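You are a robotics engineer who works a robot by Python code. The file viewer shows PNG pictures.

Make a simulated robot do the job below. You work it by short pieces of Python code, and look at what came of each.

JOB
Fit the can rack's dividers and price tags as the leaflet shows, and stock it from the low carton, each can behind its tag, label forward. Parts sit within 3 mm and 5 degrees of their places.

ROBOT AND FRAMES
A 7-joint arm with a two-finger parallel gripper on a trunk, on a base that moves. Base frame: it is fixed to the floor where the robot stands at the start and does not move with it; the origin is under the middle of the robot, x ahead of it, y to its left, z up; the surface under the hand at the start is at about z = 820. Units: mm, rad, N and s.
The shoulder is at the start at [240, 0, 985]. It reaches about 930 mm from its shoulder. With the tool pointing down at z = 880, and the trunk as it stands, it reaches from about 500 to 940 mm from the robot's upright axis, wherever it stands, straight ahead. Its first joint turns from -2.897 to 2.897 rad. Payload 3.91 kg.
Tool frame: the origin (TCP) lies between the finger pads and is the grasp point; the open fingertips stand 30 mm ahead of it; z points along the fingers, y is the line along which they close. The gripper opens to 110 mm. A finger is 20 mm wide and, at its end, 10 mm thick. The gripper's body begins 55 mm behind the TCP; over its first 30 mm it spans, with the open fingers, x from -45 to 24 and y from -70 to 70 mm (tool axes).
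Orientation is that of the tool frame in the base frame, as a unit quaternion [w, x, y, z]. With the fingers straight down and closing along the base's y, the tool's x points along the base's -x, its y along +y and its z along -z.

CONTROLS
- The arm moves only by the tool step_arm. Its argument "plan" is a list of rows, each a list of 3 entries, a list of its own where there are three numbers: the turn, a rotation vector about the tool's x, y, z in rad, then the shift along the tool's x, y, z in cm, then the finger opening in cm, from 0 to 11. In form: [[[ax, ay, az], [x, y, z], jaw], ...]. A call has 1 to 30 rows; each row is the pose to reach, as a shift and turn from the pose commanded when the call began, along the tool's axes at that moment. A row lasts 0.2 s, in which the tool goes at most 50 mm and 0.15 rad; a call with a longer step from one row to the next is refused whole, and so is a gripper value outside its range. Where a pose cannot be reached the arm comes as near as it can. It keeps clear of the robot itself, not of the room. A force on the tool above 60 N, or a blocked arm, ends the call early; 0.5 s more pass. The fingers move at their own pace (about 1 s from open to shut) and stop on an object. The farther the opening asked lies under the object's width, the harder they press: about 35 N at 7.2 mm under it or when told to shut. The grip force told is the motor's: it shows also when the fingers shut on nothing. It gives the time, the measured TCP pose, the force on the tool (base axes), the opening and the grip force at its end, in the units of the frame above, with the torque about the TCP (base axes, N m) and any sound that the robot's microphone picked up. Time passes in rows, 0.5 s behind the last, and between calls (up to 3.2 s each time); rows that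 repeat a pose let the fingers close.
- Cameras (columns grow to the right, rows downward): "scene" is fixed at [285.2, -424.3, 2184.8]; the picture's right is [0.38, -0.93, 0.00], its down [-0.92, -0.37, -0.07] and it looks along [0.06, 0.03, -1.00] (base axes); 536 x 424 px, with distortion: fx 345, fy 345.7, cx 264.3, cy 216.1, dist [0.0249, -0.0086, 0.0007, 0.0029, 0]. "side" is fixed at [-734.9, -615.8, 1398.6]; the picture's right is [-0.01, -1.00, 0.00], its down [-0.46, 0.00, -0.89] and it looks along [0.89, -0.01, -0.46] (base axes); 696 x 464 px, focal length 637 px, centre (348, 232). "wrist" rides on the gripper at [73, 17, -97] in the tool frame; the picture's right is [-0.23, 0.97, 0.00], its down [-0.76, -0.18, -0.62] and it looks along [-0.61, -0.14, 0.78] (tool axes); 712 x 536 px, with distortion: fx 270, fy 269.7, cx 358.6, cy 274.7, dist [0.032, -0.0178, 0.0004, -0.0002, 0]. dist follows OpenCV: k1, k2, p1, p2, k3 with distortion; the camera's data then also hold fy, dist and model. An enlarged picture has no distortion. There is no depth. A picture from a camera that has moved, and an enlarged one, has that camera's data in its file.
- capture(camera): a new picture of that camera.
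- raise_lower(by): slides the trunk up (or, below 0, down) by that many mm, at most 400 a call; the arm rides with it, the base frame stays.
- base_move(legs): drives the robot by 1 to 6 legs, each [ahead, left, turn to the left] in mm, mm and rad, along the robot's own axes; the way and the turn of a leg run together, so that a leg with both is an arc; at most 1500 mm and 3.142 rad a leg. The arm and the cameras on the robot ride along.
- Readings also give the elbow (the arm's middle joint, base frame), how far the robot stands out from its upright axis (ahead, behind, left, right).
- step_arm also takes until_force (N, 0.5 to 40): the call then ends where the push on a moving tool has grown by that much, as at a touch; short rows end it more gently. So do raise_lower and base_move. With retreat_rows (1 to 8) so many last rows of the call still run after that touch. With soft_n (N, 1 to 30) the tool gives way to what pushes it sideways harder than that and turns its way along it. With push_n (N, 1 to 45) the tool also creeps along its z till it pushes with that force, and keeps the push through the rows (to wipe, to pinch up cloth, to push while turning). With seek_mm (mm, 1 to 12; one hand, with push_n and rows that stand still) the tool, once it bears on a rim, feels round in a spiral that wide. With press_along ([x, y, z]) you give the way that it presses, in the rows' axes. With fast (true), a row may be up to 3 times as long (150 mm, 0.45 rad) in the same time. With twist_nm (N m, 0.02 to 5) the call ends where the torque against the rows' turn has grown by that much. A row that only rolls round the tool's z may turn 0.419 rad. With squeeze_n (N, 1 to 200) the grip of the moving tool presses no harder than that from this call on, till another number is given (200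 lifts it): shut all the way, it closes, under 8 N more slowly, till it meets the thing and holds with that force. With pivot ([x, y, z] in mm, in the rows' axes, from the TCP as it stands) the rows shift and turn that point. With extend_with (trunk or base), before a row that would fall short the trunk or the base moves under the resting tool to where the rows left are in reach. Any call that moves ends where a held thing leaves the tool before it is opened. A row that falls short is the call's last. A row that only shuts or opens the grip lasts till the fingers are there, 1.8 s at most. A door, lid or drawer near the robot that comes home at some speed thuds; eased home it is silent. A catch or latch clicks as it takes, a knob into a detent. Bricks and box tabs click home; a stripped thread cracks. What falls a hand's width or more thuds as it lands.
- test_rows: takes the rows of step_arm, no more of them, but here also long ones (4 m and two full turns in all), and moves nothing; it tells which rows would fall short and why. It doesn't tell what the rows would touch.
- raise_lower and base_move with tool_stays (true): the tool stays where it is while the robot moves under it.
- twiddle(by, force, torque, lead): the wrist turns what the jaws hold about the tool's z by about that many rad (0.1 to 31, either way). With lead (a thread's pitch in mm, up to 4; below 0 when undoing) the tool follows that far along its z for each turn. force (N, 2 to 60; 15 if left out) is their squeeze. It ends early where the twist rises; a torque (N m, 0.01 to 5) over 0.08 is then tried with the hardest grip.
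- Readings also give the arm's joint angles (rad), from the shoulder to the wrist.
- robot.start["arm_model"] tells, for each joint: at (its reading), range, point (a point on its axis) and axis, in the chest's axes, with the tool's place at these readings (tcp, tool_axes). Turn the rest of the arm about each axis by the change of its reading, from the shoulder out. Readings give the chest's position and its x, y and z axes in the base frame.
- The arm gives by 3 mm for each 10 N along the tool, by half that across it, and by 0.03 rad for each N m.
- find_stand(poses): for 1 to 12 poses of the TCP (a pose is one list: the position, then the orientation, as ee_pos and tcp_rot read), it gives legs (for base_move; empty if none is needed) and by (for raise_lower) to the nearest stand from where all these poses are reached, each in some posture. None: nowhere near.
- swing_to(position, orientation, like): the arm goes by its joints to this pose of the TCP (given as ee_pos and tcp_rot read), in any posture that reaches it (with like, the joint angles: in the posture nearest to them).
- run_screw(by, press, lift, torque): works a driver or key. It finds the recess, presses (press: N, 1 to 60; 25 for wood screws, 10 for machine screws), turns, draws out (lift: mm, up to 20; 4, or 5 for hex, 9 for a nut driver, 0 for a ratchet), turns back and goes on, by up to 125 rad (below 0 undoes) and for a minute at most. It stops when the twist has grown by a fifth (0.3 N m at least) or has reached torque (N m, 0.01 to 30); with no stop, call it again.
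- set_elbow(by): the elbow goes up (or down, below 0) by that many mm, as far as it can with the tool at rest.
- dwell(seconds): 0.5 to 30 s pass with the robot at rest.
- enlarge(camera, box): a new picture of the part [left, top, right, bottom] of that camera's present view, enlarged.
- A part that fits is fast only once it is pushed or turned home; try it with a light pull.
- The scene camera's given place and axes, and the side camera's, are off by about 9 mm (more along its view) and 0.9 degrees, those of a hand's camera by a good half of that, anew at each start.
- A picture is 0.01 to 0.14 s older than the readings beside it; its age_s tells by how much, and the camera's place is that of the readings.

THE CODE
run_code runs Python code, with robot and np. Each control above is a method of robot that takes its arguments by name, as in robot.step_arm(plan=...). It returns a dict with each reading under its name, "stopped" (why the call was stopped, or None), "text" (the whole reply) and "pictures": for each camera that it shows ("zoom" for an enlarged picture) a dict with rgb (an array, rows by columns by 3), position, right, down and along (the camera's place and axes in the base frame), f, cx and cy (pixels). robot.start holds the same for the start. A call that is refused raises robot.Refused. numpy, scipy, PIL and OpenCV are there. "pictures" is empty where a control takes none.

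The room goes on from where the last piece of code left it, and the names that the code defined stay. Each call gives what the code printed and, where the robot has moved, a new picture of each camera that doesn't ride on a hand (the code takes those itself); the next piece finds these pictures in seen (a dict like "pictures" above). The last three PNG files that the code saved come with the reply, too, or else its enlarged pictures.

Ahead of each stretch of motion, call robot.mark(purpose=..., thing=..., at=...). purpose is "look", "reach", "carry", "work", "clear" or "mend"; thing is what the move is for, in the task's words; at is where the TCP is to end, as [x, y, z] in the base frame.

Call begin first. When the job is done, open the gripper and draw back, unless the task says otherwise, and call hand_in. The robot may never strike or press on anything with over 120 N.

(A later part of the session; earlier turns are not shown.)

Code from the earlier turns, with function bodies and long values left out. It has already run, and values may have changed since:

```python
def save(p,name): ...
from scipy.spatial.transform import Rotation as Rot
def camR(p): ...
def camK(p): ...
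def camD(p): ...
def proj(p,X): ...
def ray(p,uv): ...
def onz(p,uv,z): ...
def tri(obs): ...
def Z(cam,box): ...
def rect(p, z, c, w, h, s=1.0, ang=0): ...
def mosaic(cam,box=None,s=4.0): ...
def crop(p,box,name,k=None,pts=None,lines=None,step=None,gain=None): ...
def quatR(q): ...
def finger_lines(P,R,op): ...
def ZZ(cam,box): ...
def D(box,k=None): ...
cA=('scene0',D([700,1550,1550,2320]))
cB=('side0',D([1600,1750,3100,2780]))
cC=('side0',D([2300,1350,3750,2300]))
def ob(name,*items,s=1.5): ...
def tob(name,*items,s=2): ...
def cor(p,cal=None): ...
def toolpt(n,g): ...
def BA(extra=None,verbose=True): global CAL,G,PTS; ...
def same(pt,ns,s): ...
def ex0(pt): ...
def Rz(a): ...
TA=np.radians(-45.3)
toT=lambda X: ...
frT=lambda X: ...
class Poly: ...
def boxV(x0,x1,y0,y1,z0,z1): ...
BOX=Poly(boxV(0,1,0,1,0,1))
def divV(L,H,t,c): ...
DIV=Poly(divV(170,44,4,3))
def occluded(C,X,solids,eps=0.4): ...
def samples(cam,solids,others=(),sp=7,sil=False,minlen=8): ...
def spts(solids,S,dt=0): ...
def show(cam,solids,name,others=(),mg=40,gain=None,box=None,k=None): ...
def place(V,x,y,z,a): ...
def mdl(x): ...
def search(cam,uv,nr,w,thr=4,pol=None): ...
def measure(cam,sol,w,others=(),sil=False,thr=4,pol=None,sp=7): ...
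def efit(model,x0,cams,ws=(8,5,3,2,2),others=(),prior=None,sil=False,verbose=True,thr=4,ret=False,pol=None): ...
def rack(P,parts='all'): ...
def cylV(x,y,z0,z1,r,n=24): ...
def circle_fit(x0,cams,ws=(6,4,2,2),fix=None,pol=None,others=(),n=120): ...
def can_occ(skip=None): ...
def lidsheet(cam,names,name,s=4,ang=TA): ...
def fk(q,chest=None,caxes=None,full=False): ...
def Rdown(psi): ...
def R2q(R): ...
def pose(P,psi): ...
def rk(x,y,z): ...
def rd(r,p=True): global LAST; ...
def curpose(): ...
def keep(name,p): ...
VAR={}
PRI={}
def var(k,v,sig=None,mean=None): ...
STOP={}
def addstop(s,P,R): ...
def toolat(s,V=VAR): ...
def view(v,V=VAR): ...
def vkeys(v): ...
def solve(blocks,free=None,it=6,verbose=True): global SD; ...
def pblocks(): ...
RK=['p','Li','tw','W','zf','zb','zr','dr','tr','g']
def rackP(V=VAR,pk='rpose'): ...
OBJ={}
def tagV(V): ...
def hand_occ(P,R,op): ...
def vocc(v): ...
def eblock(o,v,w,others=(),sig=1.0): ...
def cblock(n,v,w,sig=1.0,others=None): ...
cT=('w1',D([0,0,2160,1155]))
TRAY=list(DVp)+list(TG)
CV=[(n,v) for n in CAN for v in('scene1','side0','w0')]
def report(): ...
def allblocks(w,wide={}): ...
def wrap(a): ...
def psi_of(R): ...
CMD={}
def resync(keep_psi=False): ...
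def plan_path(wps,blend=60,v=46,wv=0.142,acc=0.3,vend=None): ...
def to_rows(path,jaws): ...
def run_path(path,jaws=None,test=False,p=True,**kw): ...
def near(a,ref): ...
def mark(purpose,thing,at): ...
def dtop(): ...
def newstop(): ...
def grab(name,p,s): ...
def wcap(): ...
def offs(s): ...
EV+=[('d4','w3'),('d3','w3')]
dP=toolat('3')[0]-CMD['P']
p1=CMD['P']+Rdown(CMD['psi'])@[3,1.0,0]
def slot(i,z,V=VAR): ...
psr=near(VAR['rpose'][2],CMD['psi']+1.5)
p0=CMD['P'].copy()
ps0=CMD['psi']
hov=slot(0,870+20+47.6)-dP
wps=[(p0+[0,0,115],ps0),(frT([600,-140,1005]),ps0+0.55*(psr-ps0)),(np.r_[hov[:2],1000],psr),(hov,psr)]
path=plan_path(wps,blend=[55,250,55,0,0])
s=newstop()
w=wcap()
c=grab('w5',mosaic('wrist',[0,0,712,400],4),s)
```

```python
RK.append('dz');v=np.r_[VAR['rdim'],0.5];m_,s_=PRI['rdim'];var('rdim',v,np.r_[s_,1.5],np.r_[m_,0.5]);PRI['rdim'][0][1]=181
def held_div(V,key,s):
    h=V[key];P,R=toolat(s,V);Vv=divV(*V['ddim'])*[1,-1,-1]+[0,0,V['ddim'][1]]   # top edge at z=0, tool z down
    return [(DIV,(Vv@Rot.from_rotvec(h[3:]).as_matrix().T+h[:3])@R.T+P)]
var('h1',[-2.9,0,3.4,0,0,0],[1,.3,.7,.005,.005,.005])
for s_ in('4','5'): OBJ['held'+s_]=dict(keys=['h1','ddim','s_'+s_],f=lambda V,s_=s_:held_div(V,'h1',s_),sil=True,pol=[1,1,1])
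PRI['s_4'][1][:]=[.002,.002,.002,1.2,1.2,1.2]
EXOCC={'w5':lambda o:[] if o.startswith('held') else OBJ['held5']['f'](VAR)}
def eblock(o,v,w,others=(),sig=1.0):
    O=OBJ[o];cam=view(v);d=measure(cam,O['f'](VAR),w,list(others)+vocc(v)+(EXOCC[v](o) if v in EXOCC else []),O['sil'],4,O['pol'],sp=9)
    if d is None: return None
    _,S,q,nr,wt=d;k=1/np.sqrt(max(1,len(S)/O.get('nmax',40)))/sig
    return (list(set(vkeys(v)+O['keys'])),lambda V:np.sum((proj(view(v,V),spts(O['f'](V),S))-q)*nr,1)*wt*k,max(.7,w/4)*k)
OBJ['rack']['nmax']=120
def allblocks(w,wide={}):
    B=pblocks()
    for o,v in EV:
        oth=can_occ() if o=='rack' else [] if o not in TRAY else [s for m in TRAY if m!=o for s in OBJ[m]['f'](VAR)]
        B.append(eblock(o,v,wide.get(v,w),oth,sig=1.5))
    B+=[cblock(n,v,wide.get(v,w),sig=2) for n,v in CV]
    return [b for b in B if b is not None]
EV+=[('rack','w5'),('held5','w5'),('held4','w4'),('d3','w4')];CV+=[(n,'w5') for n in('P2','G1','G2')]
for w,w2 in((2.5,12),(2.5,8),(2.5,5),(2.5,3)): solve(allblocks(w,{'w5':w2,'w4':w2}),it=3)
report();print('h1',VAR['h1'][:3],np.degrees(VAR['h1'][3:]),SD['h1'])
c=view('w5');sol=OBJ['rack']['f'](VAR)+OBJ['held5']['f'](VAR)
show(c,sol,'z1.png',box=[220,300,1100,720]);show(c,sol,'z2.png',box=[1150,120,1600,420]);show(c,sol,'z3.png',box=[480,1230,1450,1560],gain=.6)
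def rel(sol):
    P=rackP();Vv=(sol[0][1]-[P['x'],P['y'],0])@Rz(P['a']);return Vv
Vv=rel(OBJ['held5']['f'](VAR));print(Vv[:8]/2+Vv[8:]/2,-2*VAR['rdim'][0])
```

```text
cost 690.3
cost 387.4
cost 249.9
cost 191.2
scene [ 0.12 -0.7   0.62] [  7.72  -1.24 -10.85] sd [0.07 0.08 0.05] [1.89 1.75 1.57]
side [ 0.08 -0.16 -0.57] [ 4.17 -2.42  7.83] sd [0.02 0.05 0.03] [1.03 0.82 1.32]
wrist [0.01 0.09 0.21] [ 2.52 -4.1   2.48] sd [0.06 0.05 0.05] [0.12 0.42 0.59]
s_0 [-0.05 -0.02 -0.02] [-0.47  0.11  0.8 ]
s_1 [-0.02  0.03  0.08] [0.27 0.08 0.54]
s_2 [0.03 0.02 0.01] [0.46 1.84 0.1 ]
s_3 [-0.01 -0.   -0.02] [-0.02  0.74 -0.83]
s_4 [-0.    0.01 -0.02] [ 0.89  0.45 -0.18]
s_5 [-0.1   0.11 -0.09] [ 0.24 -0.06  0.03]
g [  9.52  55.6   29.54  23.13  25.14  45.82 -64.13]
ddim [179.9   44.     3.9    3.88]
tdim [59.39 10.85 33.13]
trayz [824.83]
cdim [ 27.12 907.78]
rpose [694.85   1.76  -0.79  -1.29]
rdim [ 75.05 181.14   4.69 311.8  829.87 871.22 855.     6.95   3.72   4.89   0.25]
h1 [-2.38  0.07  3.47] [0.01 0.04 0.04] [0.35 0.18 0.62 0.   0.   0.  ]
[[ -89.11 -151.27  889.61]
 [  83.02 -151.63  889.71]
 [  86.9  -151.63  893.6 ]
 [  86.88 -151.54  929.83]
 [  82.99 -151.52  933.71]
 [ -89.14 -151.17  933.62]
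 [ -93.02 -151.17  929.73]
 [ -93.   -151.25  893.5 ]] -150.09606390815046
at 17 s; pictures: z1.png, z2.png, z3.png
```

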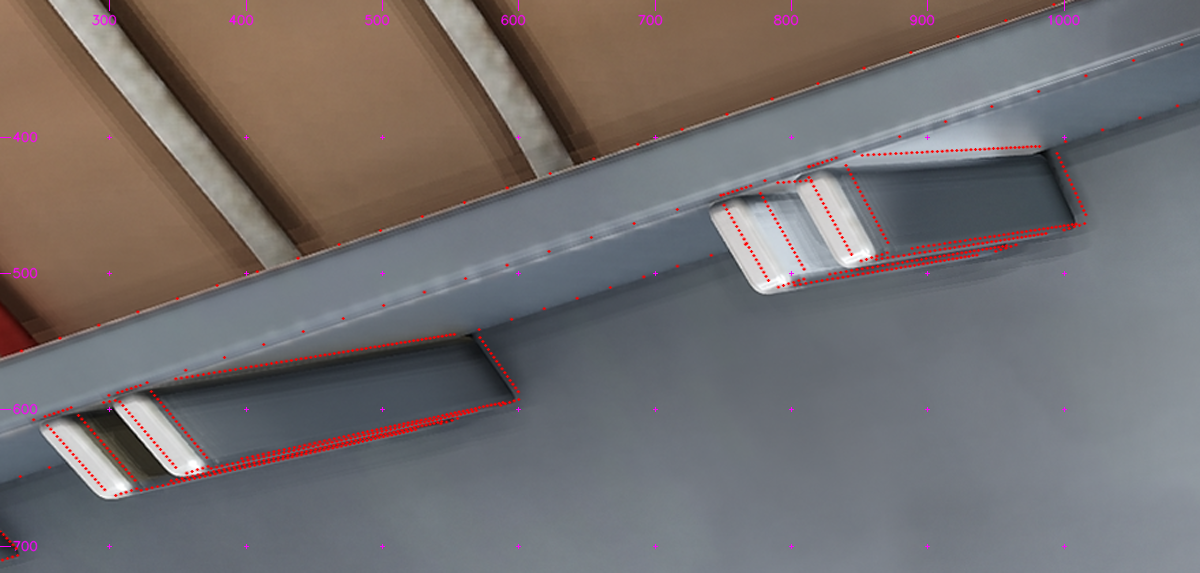

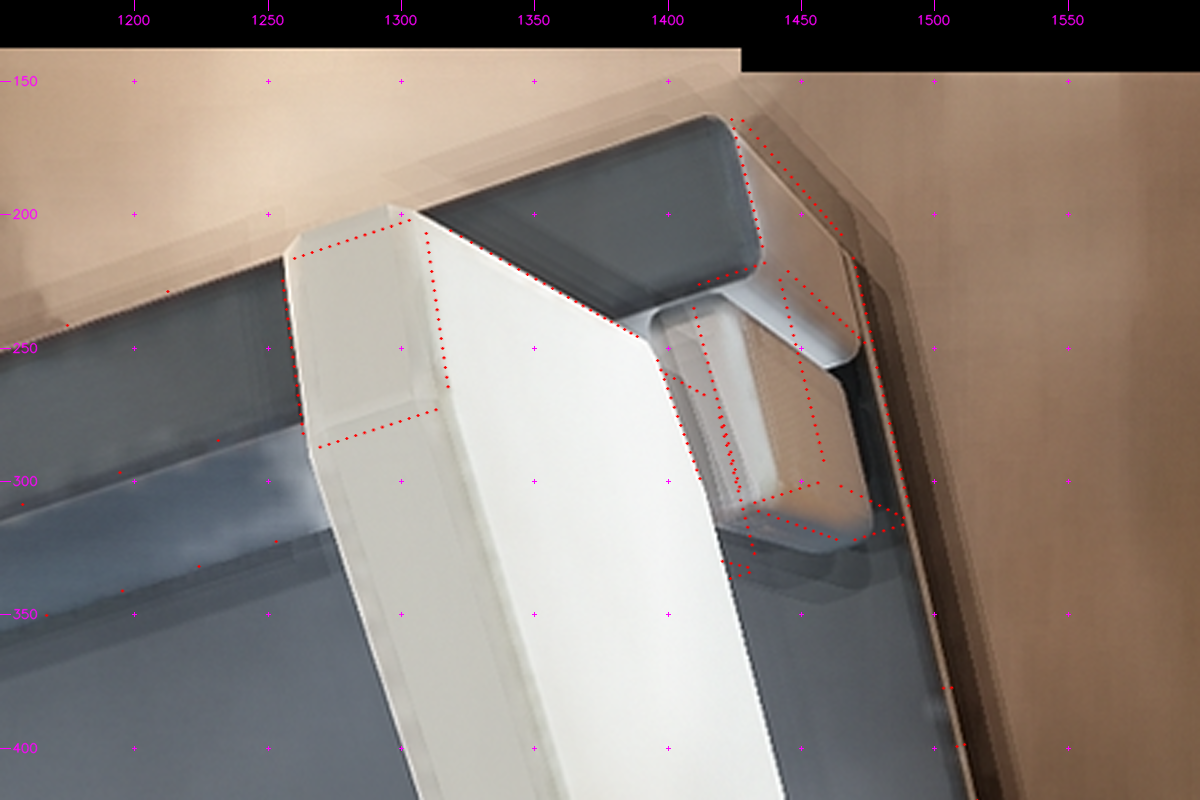

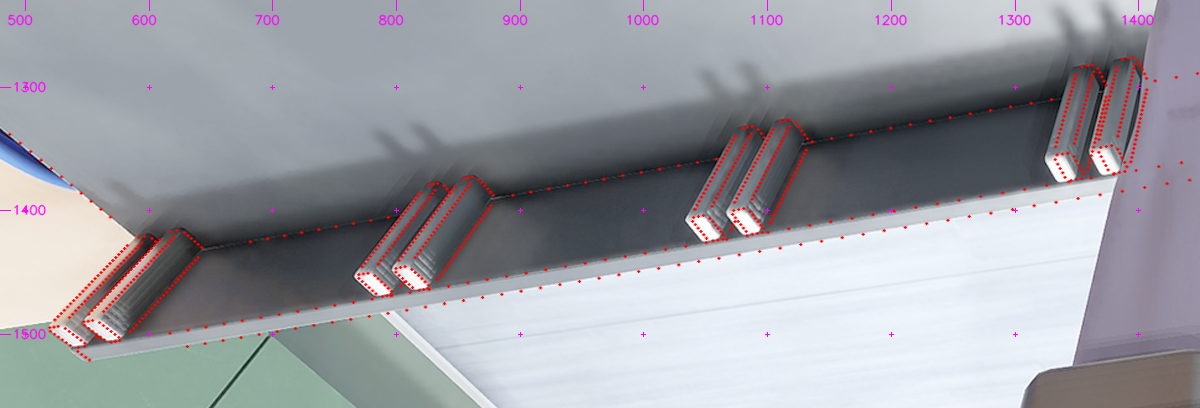

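```python
def ribV(x0,x1,yc,sg,P,z0,z1):
    g=P['g']/2;pr=[(g,z0),(g+P['tr'],z0),(g+P['tr'],z1),(g+1.1,z1),(g,z1-4)]
    return np.array([[x,yc+sg*y,z] for x in(x0,x1) for y,z in pr])
RIB=Poly(ribV(0,6,0,1,dict(g=4.5,tr=3),0,40))
def rack(P):
    h=P['Li']/2;w=P['W']/2
    S=[(BOX,boxV(h,h+P['tw'],-w,w,P['zf'],P['zb'])),(BOX,boxV(-h-P['tw'],-h,-w,w,P['zf'],P['zr'])),(BOX,boxV(-h-P['tw'],h+P['tw'],-w,w,P['zf']-6,P['zf']))]
    for i in range(5):
        for sg in(1,-1):
            S.append((RIB,ribV(h-P['dr'],h,(i-2)*P['p'],sg,P,P['zf'],P['zb']-P['dz'])));S.append((RIB,ribV(-h,-h+P['dr'],(i-2)*P['p'],sg,P,P['zf'],P['zr']-P['dz'])))
    R=Rz(P['a']);return [(po,V@R.T+[P['x'],P['y'],0]) for po,V in S]
def rackpt(spec,V):
    P=rackP(V);kind,end,i,sg=spec;h=P['Li']/2;yc=(i-2)*P['p']
    if kind=='top': X=[end*(h-P['dr']/2),yc+sg*(P['g']/2+(P['tr']+1.1)/2),(P['zb'] if end>0 else P['zr'])-P['dz']]
    elif kind=='bw': X=[end*h,yc+sg*(P['g']/2+P['tr']),P['zf']]
    elif kind=='bt': X=[end*(h-P['dr']),yc+sg*(P['g']/2+P['tr']),P['zf']]
    return Rz(P['a'])@X+[P['x'],P['y'],0]
ROBS=[]
def rob(c,spec,X,Y,s=1.5): ROBS.append((spec,c[0],np.array(c[1](X,Y)),s))
c1=('w5',D([220,300,1100,720]));c2=('w5',D([1150,120,1600,420]));c3=('w5',D([480,1230,1450,1560]))
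rob(c1,('bw',1,1,-1),1045,153);rob(c1,('bt',1,1,-1),1076,227);rob(c1,('top',1,1,-1),836,218);rob(c1,('top',1,1,1),748,246)
rob(c1,('bw',1,2,-1),472,336);rob(c1,('bt',1,2,-1),515,401);rob(c1,('top',1,2,-1),160,435);rob(c1,('top',1,2,1),86,459)
rob(c2,('bw',1,0,-1),838,374);rob(c2,('bt',1,0,-1),875,537);rob(c2,('top',1,0,-1),735,402)
for i,(a,b) in {1:((1062,167),(1106,162)),2:((706,228),(746,222)),3:((374,282),(411,276)),4:((68,334),(103,328))}.items(): rob(c3,('top',-1,i,1),*a,s=1);rob(c3,('top',-1,i,-1),*b,s=1)
def rblocks(): return [(list(set(vkeys(v)+['rpose','rdim'])),lambda V,sp=sp,v=v,uv=uv,s=s:(proj(view(v,V),rackpt(sp,V))[0]-uv)/s,3) for sp,v,uv,s in ROBS]
PRI['rdim'][0][RK.index('tr')]=3;PRI['rdim'][0][RK.index('g')]=4.6;VAR['rdim'][RK.index('tr')]=3
EV.remove(('rack','w5'))
solve(allblocks(2.5)+rblocks(),it=4);print(dict(zip(RK,np.round(VAR['rdim'],2))));print([np.round(f(VAR),1) for k,f,c_ in rblocks()])
EV.append(('rack','w5'))
for w2 in(4,3,2.5): solve(allblocks(2.5,{'w5':w2})+rblocks(),it=3)
report();print([np.round(f(VAR),1) for k,f,c_ in rblocks()])
c=view('w5');sol=OBJ['rack']['f'](VAR)+OBJ['held5']['f'](VAR)
show(c,sol,'z1.png',box=[220,300,1100,720]);show(c,sol,'z2.png',box=[1150,120,1600,420]);show(c,sol,'z3.png',box=[480,1230,1450,1560],gain=.6)
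Vv=rel(OBJ['held5']['f'](VAR));print(Vv[:8]/2+Vv[8:]/2,-2*VAR['rdim'][0])
```

```text
cost 204.5
{'p': np.float64(74.74), 'Li': np.float64(180.85), 'tw': np.float64(4.86), 'W': np.float64(312.15), 'zf': np.float64(829.8), 'zb': np.float64(871.66), 'zr': np.float64(855.05), 'dr': np.float64(6.76), 'tr': np.float64(3.26), 'g': np.float64(4.56), 'dz': np.float64(0.13)}
[array([-1.2,  0.2]), array([0.7, 0.2]), array([ 1.2, -0.6]), array([ 1.7, -0.6]), array([-0.6,  0.1]), array([0.9, 0.2]), array([-0.6, -0.4]), array([-0.8, -0.5]), array([ 0.1, -0.6]), array([0.5, 0.1]), array([-1.4,  0.2]), array([0.6, 0.4]), array([ 1.3, -1.6]), array([-1.6, -0.2]), array([-0.6, -1. ]), array([-0.3,  0.9]), array([0.6, 0.6]), array([0.5, 0.3]), array([0.6, 0.4])]
cost 240.1
cost 219.9
cost 211.8
scene [ 0.11 -0.69  0.61] [  7.84  -1.35 -11.52] sd [0.07 0.08 0.05] [1.89 1.71 1.57]
side [ 0.07 -0.17 -0.57] [ 3.91 -2.46  7.35] sd [0.02 0.05 0.03] [1.03 0.81 1.32]
wrist [0.02 0.09 0.22] [ 2.53 -4.12  2.42] sd [0.06 0.05 0.05] [0.12 0.42 0.59]
s_0 [-0.03 -0.02 -0.02] [-0.34  0.32  0.92]
s_1 [-0.01  0.03  0.07] [0.25 0.25 0.63]
s_2 [0.03 0.02 0.  ] [0.47 1.81 0.14]
s_3 [-0.    0.01 -0.03] [-0.01  0.7  -0.83]
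s_4 [ 0.    0.01 -0.02] [ 0.9   0.41 -0.23]
s_5 [-0.01  0.02 -0.05] [-0.06 -0.54 -0.17]
g [  9.53  55.62  29.54  23.15  25.16  45.84 -64.16]
ddim [179.99  44.02   3.9    3.93]
tdim [59.43 10.85 33.17]
trayz [824.79]
cdim [ 27.13 907.82]
rpose [695.14   2.22  -0.79  -1.35]
rdim [ 74.67 180.89   4.83 312.42 829.81 871.65 855.08   6.78   3.56   4.29   0.34]
[array([-1.2,  0.1]), array([0.8, 0.3]), array([ 1.2, -0.4]), array([ 1.5, -0.4]), array([-0.8, -0.1]), array([0.8, 0.2]), array([-0.5, -0.4]), array([-0.7, -0.5]), array([ 0.2, -0.6]), array([0.8, 0.3]), array([-1.8,  0.7]), array([0.2, 0.7]), array([ 1. , -1.4]), array([-1.8, -0.1]), array([-0.7, -0.9]), array([-0.3,  1. ]), array([0.6, 0.6]), array([0.5, 0.2]), array([0.8, 0.3])]
[[ -88.88 -152.24  889.41]
 [  83.25 -152.53  889.47]
 [  87.18 -152.54  893.41]
 [  87.17 -152.55  929.56]
 [  83.23 -152.54  933.5 ]
 [ -88.89 -152.26  933.44]
 [ -92.82 -152.25  929.5 ]
 [ -92.81 -152.24  893.34]] -149.34982188876677
at 17 s; pictures: z1.png, z2.png, z3.png
```

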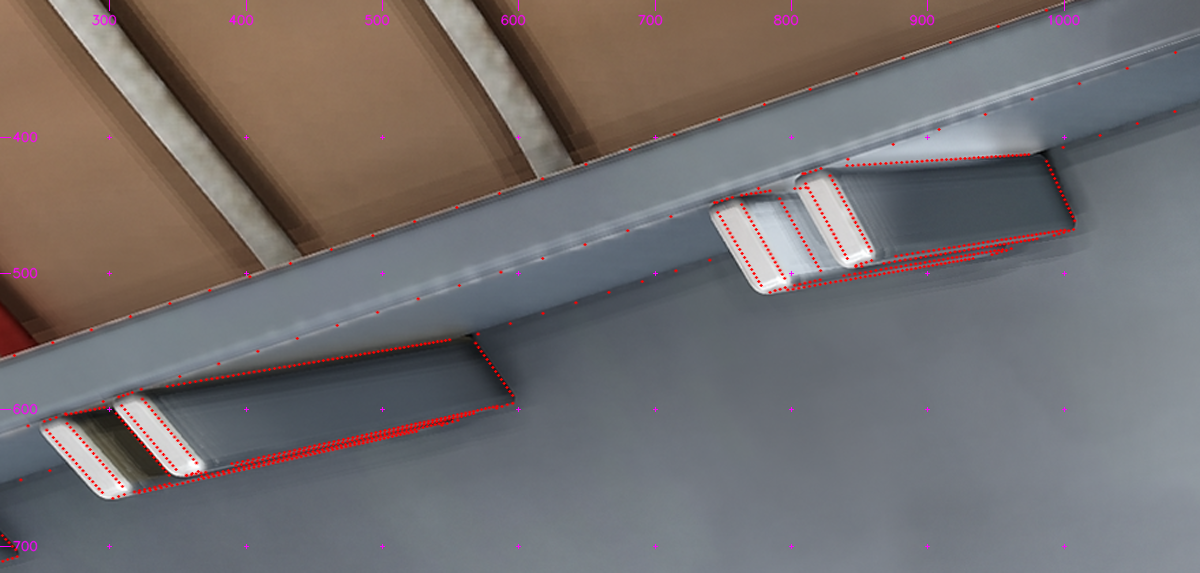

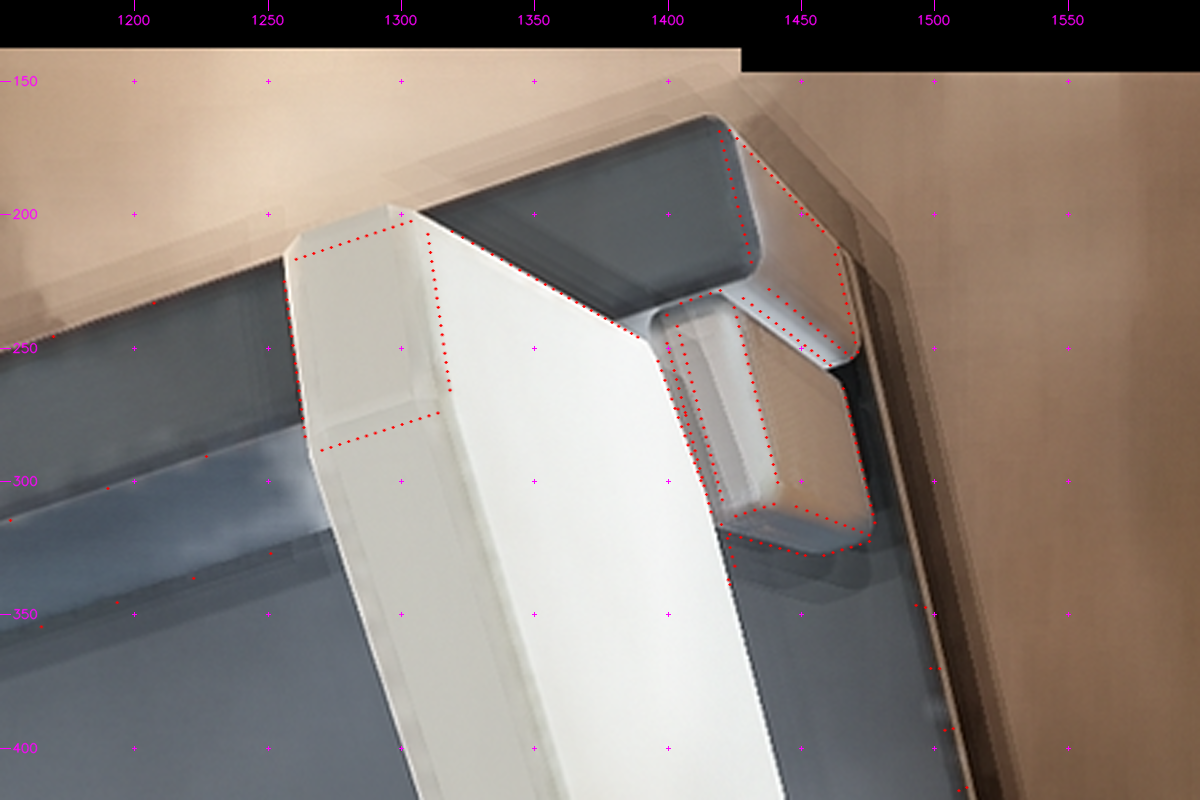

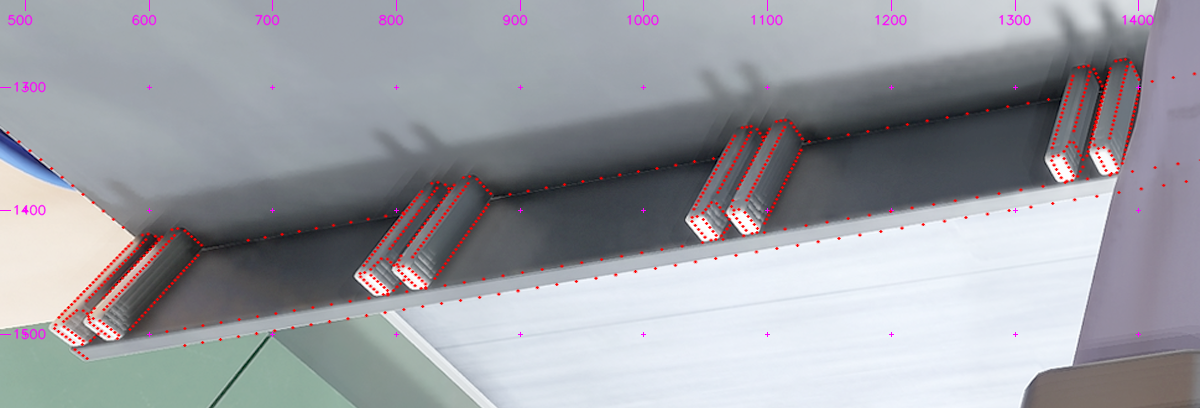

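```python
Rr=Rz(VAR['rpose'][2])
p1=CMD['P']+Rr@[2.45,3.05,-17];ps=CMD['psi']+np.radians(0.09)
mark('carry','divider',slot(0,876))
path=plan_path([(CMD['P']+Rr@[2.45,3.05,-8],ps),(p1,ps)],blend=6,v=8)
run_path(path,0)
def wview(box=[0,0,712,400],sc=3):
    s=newstop();PRI['s_'+s][1][:]=[.002,.002,.002,1.2,1.2,1.2];w=wcap();v='w'+s;grab(v,mosaic('wrist',box,sc),s);return s,v
s,v=wview([0,0,470,360],3)
def rack_rel(s,v,hk,kind='div',ws=(10,6,4,2.5),extra=(),free_rack=False):
    OBJ['held'+s]=dict(keys=[hk,'ddim','s_'+s],f=lambda V:held_div(V,hk,s),sil=True,pol=None)
    EXOCC[v]=lambda o:[] if o.startswith('held') else OBJ['held'+s]['f'](VAR)+list(extra)
    for w in ws:
        B=[eblock('rack',v,w,can_occ(),1.5),eblock('held'+s,v,w,(),1.5)]
        solve([b for b in B if b],free=['s_'+s,hk],it=3,verbose=False)
    print('stop',toT(VAR['s_'+s][3:]),np.degrees(VAR['s_'+s][:3]),'held',VAR[hk][:3],np.degrees(VAR[hk][3:]))
    Vv=rel(OBJ['held'+s]['f'](VAR));m=Vv[:8]/2+Vv[8:]/2;print('front',m[0],'back',m[1],'centre x',m[:,0].mean());return m
VAR['s_'+s][3:]=toolat('5')[0]+Rr@[2.45,3.05,-17]-STOP[s][0]
PRI['h1']=(VAR['h1'].copy(),np.array([.7,.1,.1,.001,.001,.001]))
m=rack_rel(s,v,'h1',ws=(6,4,2.5))
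c=view(v);sol=OBJ['rack']['f'](VAR)+OBJ['held'+s]['f'](VAR)
show(c,sol,'z1.png',box=[0,0,3000,3000]);u=proj(c,slot(0,870)+Rr@[88,0,0])[0];show(c,sol,'z2.png',box=[u[0]-150,u[1]-90,u[0]+150,u[1]+130]);
```

```text
t 18.5 stop None T [490.19 347.36 919.5 ] psiT 0.12 tilt [0. 0.] F_T [ 0.42  0.14 -1.2 ] tq_T [0.03 0.03 0.  ] open 3.1 grip 35.8 
   q [-1.91  1.66  1.6   1.63  1.49  1.54  0.29] elbowT [ 158.64  209.08 1134.2 ] chestT [ 146.2  -141.72 1104.1 ] {}
   err_T [-0.06 -0.52  1.81] dpsi -0.12
    ["joints allow a turn about the tool's z of: [2.618, -3.316]"]
   cam-ee_T [-0.32 -0.86  1.72] drot [-0.05  0.11 -0.  ] fk-ee_T [-0.07 -0.56  0.74]
stop [-0.64 -0.49 -0.34] [-0.01  0.07  0.  ] held [-2.4   0.08  3.47] [0.04 0.03 0.06]
front [ -86.58 -148.84  871.68] back [  85.54 -148.95  871.66] centre x -0.5129644632914463
at 19 s; pictures: scene, side, z1.png, z2.png
```

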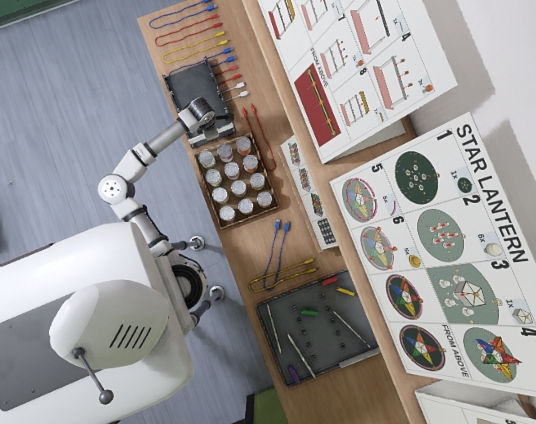

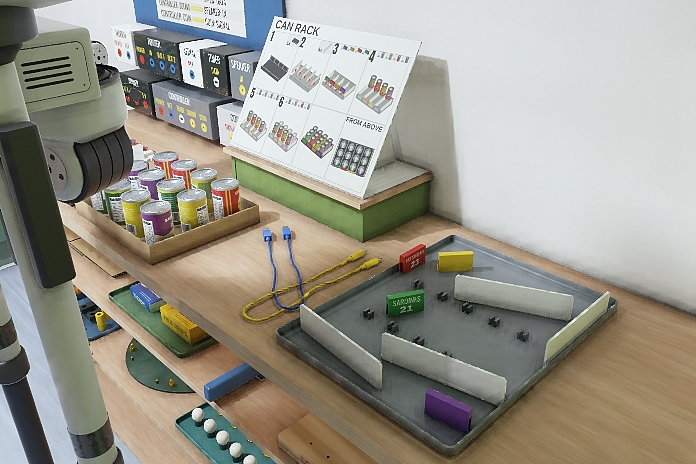

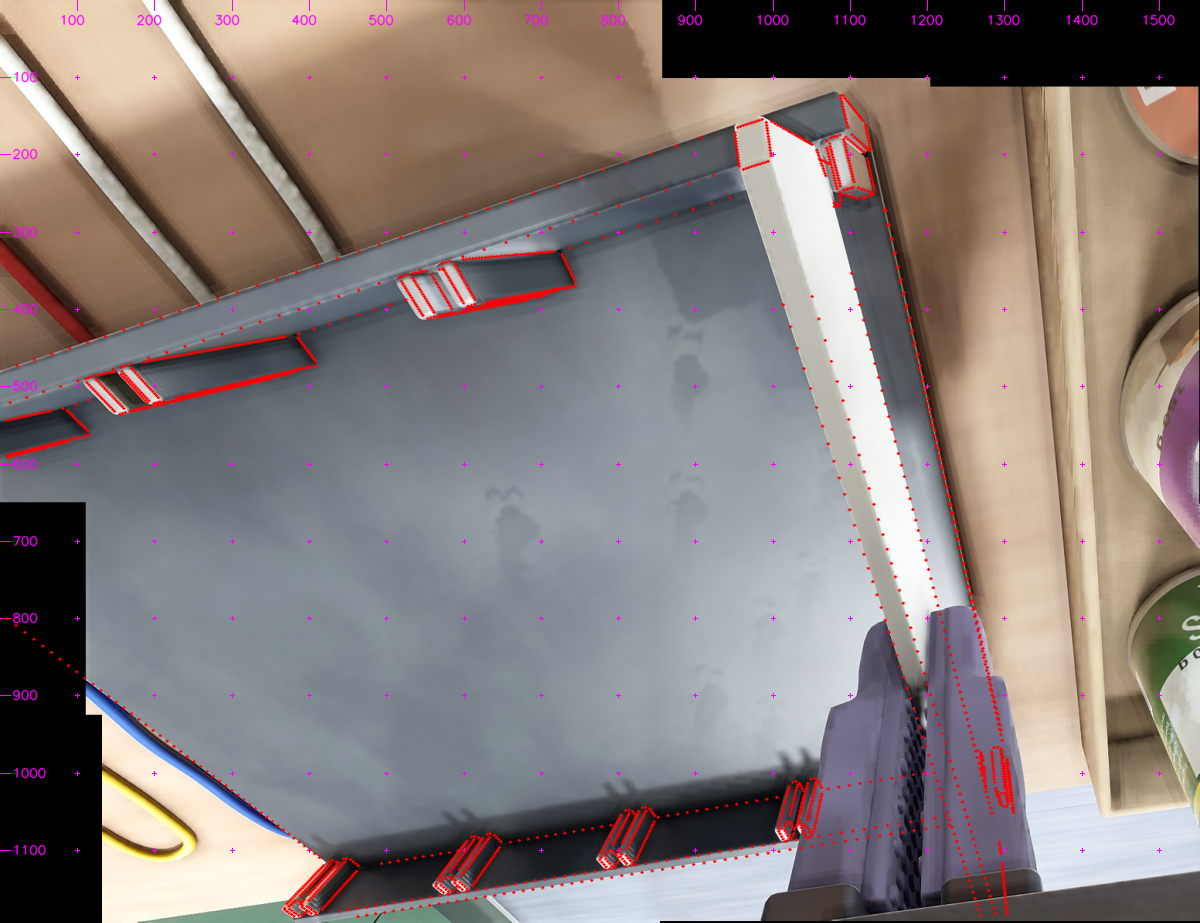

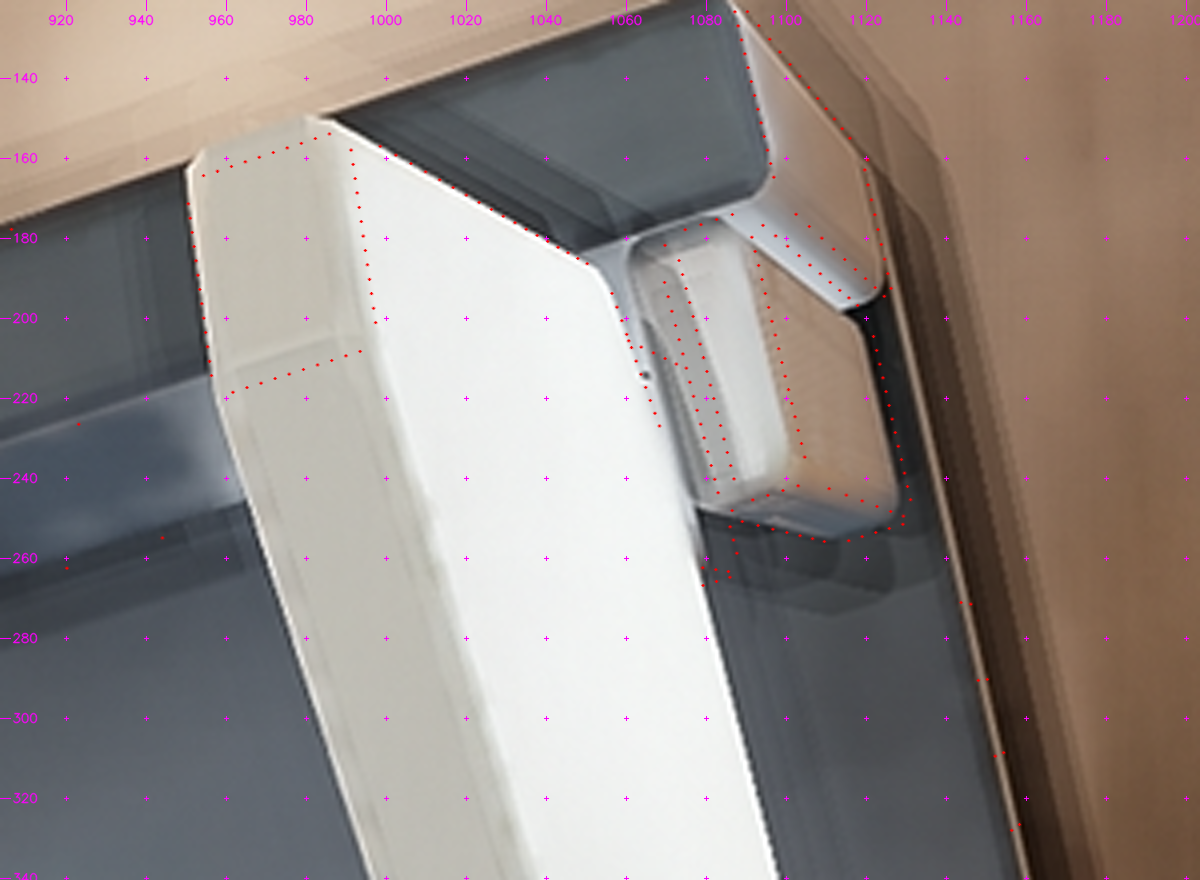

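```python
def down(dz,force,step=5,dxy=(0,0),jaw=None,p=True,**kw):
    n=int(np.ceil(abs(dz)/step));f=np.arange(1,n+1)/n
    path=np.array([np.r_[CMD['P'][:2]+np.array(dxy)*min(1,(i+1)/2),CMD['P'][2]-dz*f[i],CMD['psi']] for i in range(n)])
    return run_path(path,jaw,until_force=force,p=p,**kw)
dP=toolat(s)[0]-CMD['P'];print(toT(dP))
mark('work','divider',slot(0,876))
r=down(45.5,8,dxy=(Rr@[0.15,-0.1,0])[:2]);print(r['text'])
s,v=wview([0,0,470,360],3);m=rack_rel(s,v,'h1',ws=(10,6,4,2.5))
c=view(v);sol=OBJ['rack']['f'](VAR)+OBJ['held'+s]['f'](VAR)
show(c,sol,'z1.png',box=[0,0,3000,3000]);
```

```text
[-0.71 -1.01  1.48]
t 20.8 stop None T [487.29 347.84 876.3 ] psiT 0.27 tilt [0. 0.] F_T [ 0.22 -1.63  4.9 ] tq_T [-0.01  0.1   0.  ] open 3.1 grip 35.4 
   q [-1.91  1.6   1.66  1.62  1.54  1.48  0.29] elbowT [ 158.71  209.85 1113.2 ] chestT [ 145.99 -142.07 1104.3 ] {}
   err_T [-3.12  0.06  4.11] dpsi 0.03
    ["joints allow a turn about the tool's z of: [2.618, -3.316]"]
t: 20.8
ee_pos: [590.0, -101.7, 876.3]
tcp_rot: [0.0, 0.924, -0.383, 0.0]
force: [-1.0, -1.3, 4.9]
wrist_torque: [0.06, 0.08, 0.0]
opening: 3.1
gripper_force: 35.4
joint angles: [-1.908, 1.602, 1.658, 1.625, 1.545, 1.484, 0.291]
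elbow: [260.8, 34.8, 1113.2]
joints allow a turn about the tool's z of: [2.618, -3.316]
trunk travel left (down, up): [-620.0, 62.0]
robot x, y, heading: [-98.9, -103.2, -0.781]
stands out: [589.0, 340.0, 542.0, 340.0]
chest position: [1.7, -203.7, 1104.3]
chest axes: [[0.7103, -0.7039, 0.0003], [0.7039, 0.7103, 0.0004], [-0.0004, -0.0001, 1.0]]
   cam-ee_T [ 2.13 -1.43  0.61] drot [ 0.01 -0.01 -0.08] fk-ee_T [ 1.88 -0.35  0.48]
stop [ 0.26 -0.47 -0.49] [-0.01  0.07  0.08] held [-1.99  0.07  3.47] [0.04 0.03 0.06]
front [ -88.17 -148.66  828.33] back [  83.95 -148.11  828.3 ] centre x -2.1045343285446307
at 21 s; pictures: scene, side, z1.png
```

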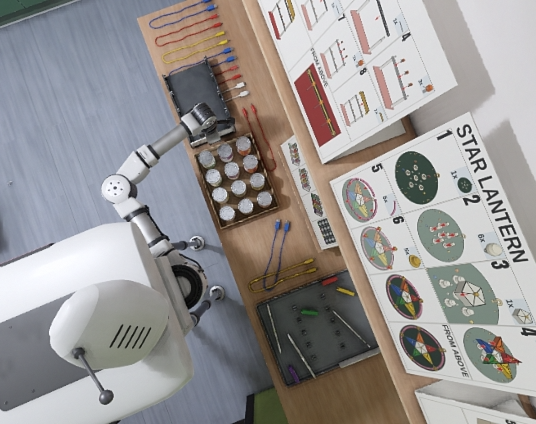

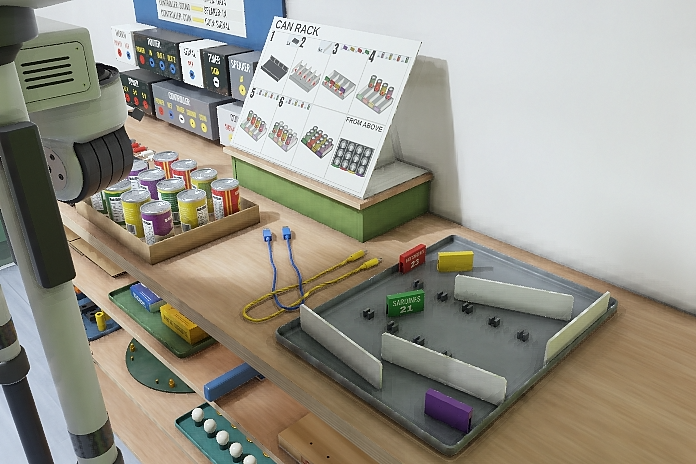

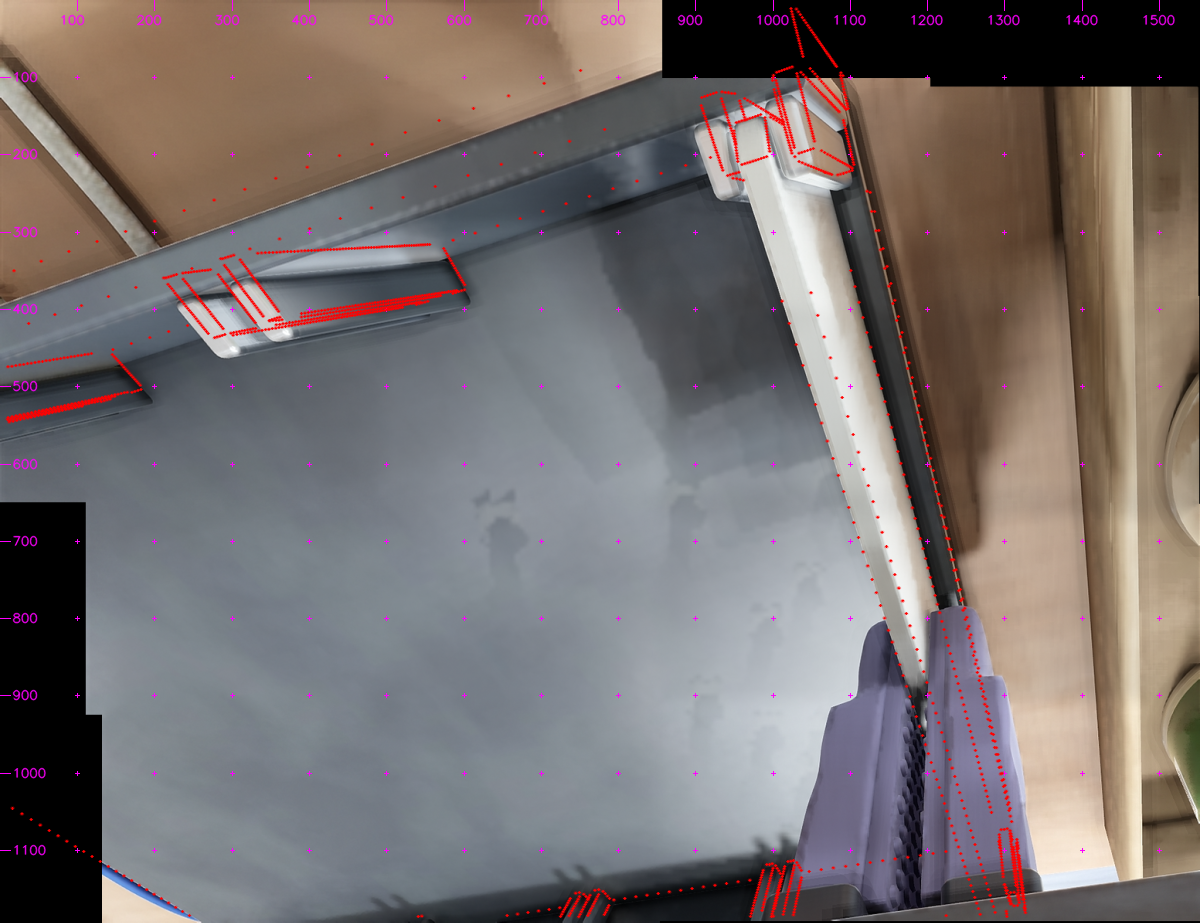

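```python
def init_stop(s,dP,dz=0):
    VAR['s_'+s][:3]=0;VAR['s_'+s][3:]=CMD['P']+dP+[0,0,dz]-STOP[s][0]
    PRI['s_'+s]=(np.r_[0,0,0,0.6*VAR['s_'+s][3:]],np.array([.002,.002,.002,1.,1.,1.]))
VAR['h1'][:]=PRI['h1'][0];init_stop(s,dP,2.2)
m=rack_rel(s,v,'h1',ws=(14,10,6,4,2.5));print('floor',rackP()['zf'],'true-cmd',toT(toolat(s)[0]-CMD['P']))
c=view(v);sol=OBJ['rack']['f'](VAR)+OBJ['held'+s]['f'](VAR)
show(c,sol,'z1.png',box=[0,0,3000,3000]);crop(c,[850,80,1200,330],'z2.png');
```

```text
stop [ 2.27 -0.6  -0.56] [-0.01  0.03 -0.15] held [-1.99  0.07  3.47] [0.04 0.03 0.06]
front [ -86.13 -148.41  828.22] back [  85.99 -148.55  828.28] centre x -0.07727185861309138
floor 828.4541327289444 true-cmd [-0.84 -0.54  3.56]
at 21 s; pictures: z1.png, z2.png
```

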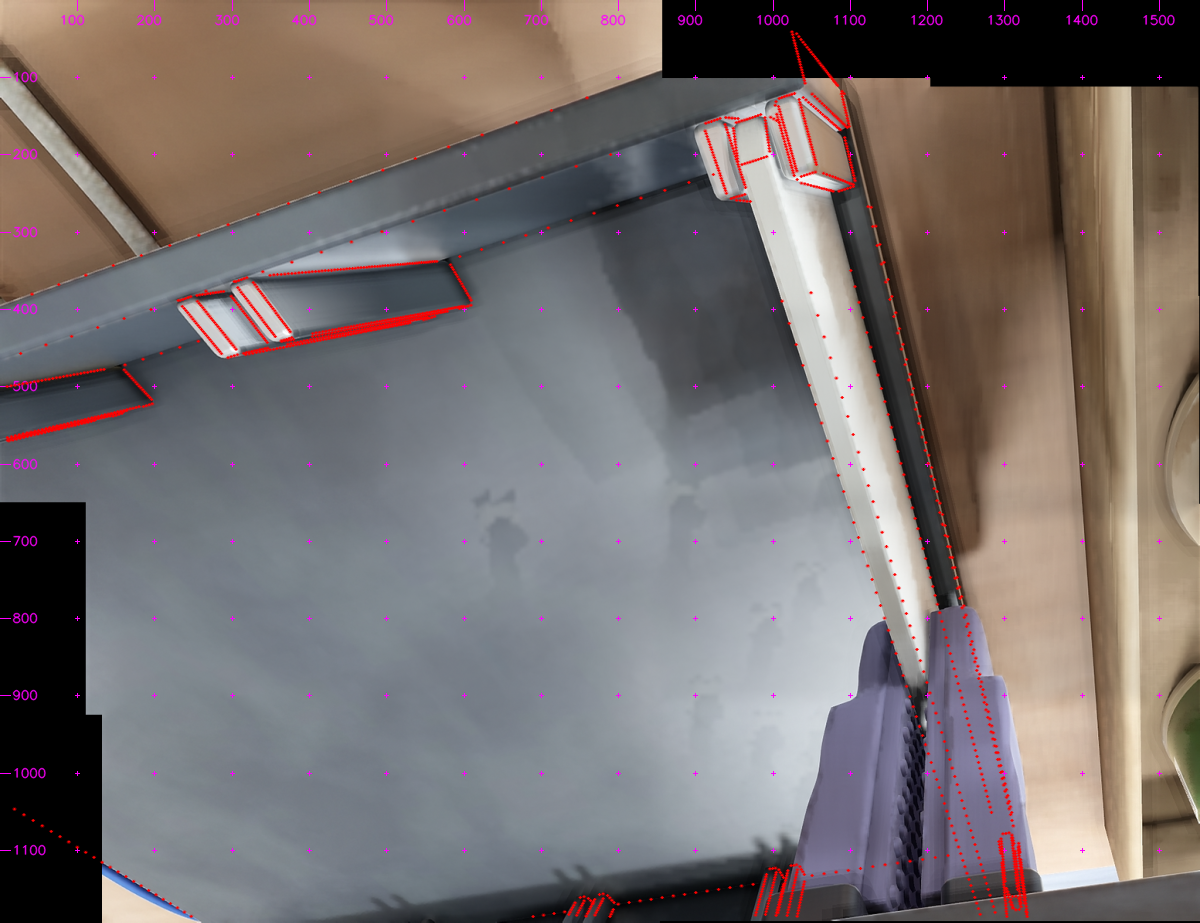

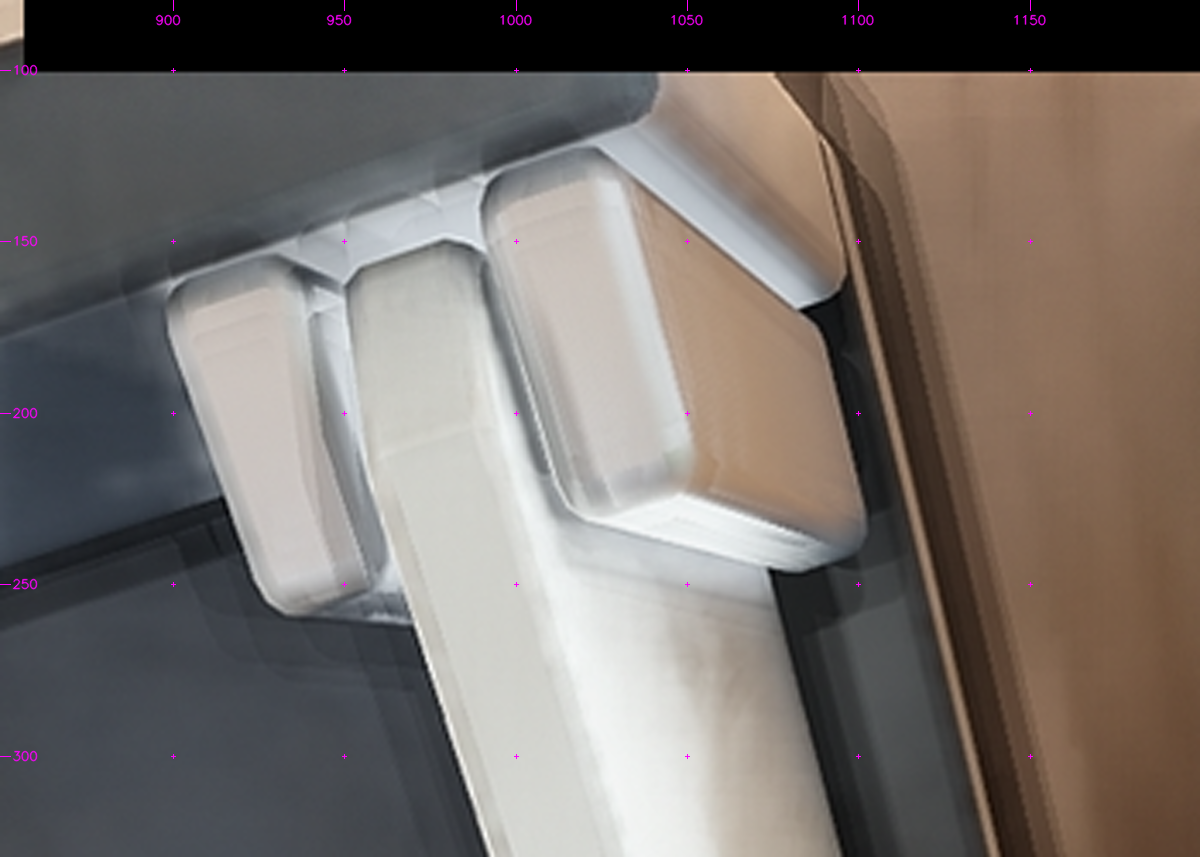

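```python
sd0=view('side0');sc0=view('scene0');w1=view('w1')
X,e=tri([(sd0,cB[1](880,748)),(sc0,cA[1](314,953))]);print(toT(X),e)
X,e=tri([(sd0,cB[1](46,192)),(sc0,cA[1](78,340)),(w1,cT[1](630,107))]);print(toT(X),e)
X,e=tri([(sd0,cB[1](880,748)),(w1,cT[1](78,222))]);print(toT(X),e)
for n in TRAY: print(n,toT([*VAR[n][:2],0]),np.degrees(VAR[n][2]-TA))
print(toT(onz(sd0,[cC[1](1000,553),cC[1](1003,558),cC[1](1007,563)],838)))
crop(sd0,[3200,1800,3750,2300],'z1.png');
```

```text
[ 396.8  -654.41  833.88] [array([ 5. , -0.9]), array([-1.4, -0.7])]
[ 400.06 -333.97  832.52] [array([-1.6,  4. ]), array([-1.8,  0.9]), array([1.3, 7.6])]
[ 393.68 -653.61  833.92] [array([-8. ,  5.6]), array([-0.6,  5.8])]
d1 [ 431.19 -433.84    0.  ] -96.52260744522285
d2 [ 489.27 -568.01    0.  ] -79.3039559194541
d3 [ 703.73 -544.65    0.  ] -66.5497833963971
d4 [ 765.24 -544.79    0.  ] -89.14526635133716
d5 [ 700.71 -656.76    0.  ] -1.0374679774379527
green [ 581.25 -430.37    0.  ] -27.711997361056692
purple [ 436.63 -620.13    0.  ] 97.81266098560197
yellow [ 740.88 -409.65    0.  ] -40.74456604839316
red [ 697.76 -349.36    0.  ] 0.1752505070588976
[[ 699.14 -668.87  838.  ]
 [ 697.49 -670.61  838.  ]
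 [ 696.04 -672.55  838.  ]]
at 21 s; pictures: z1.png
```

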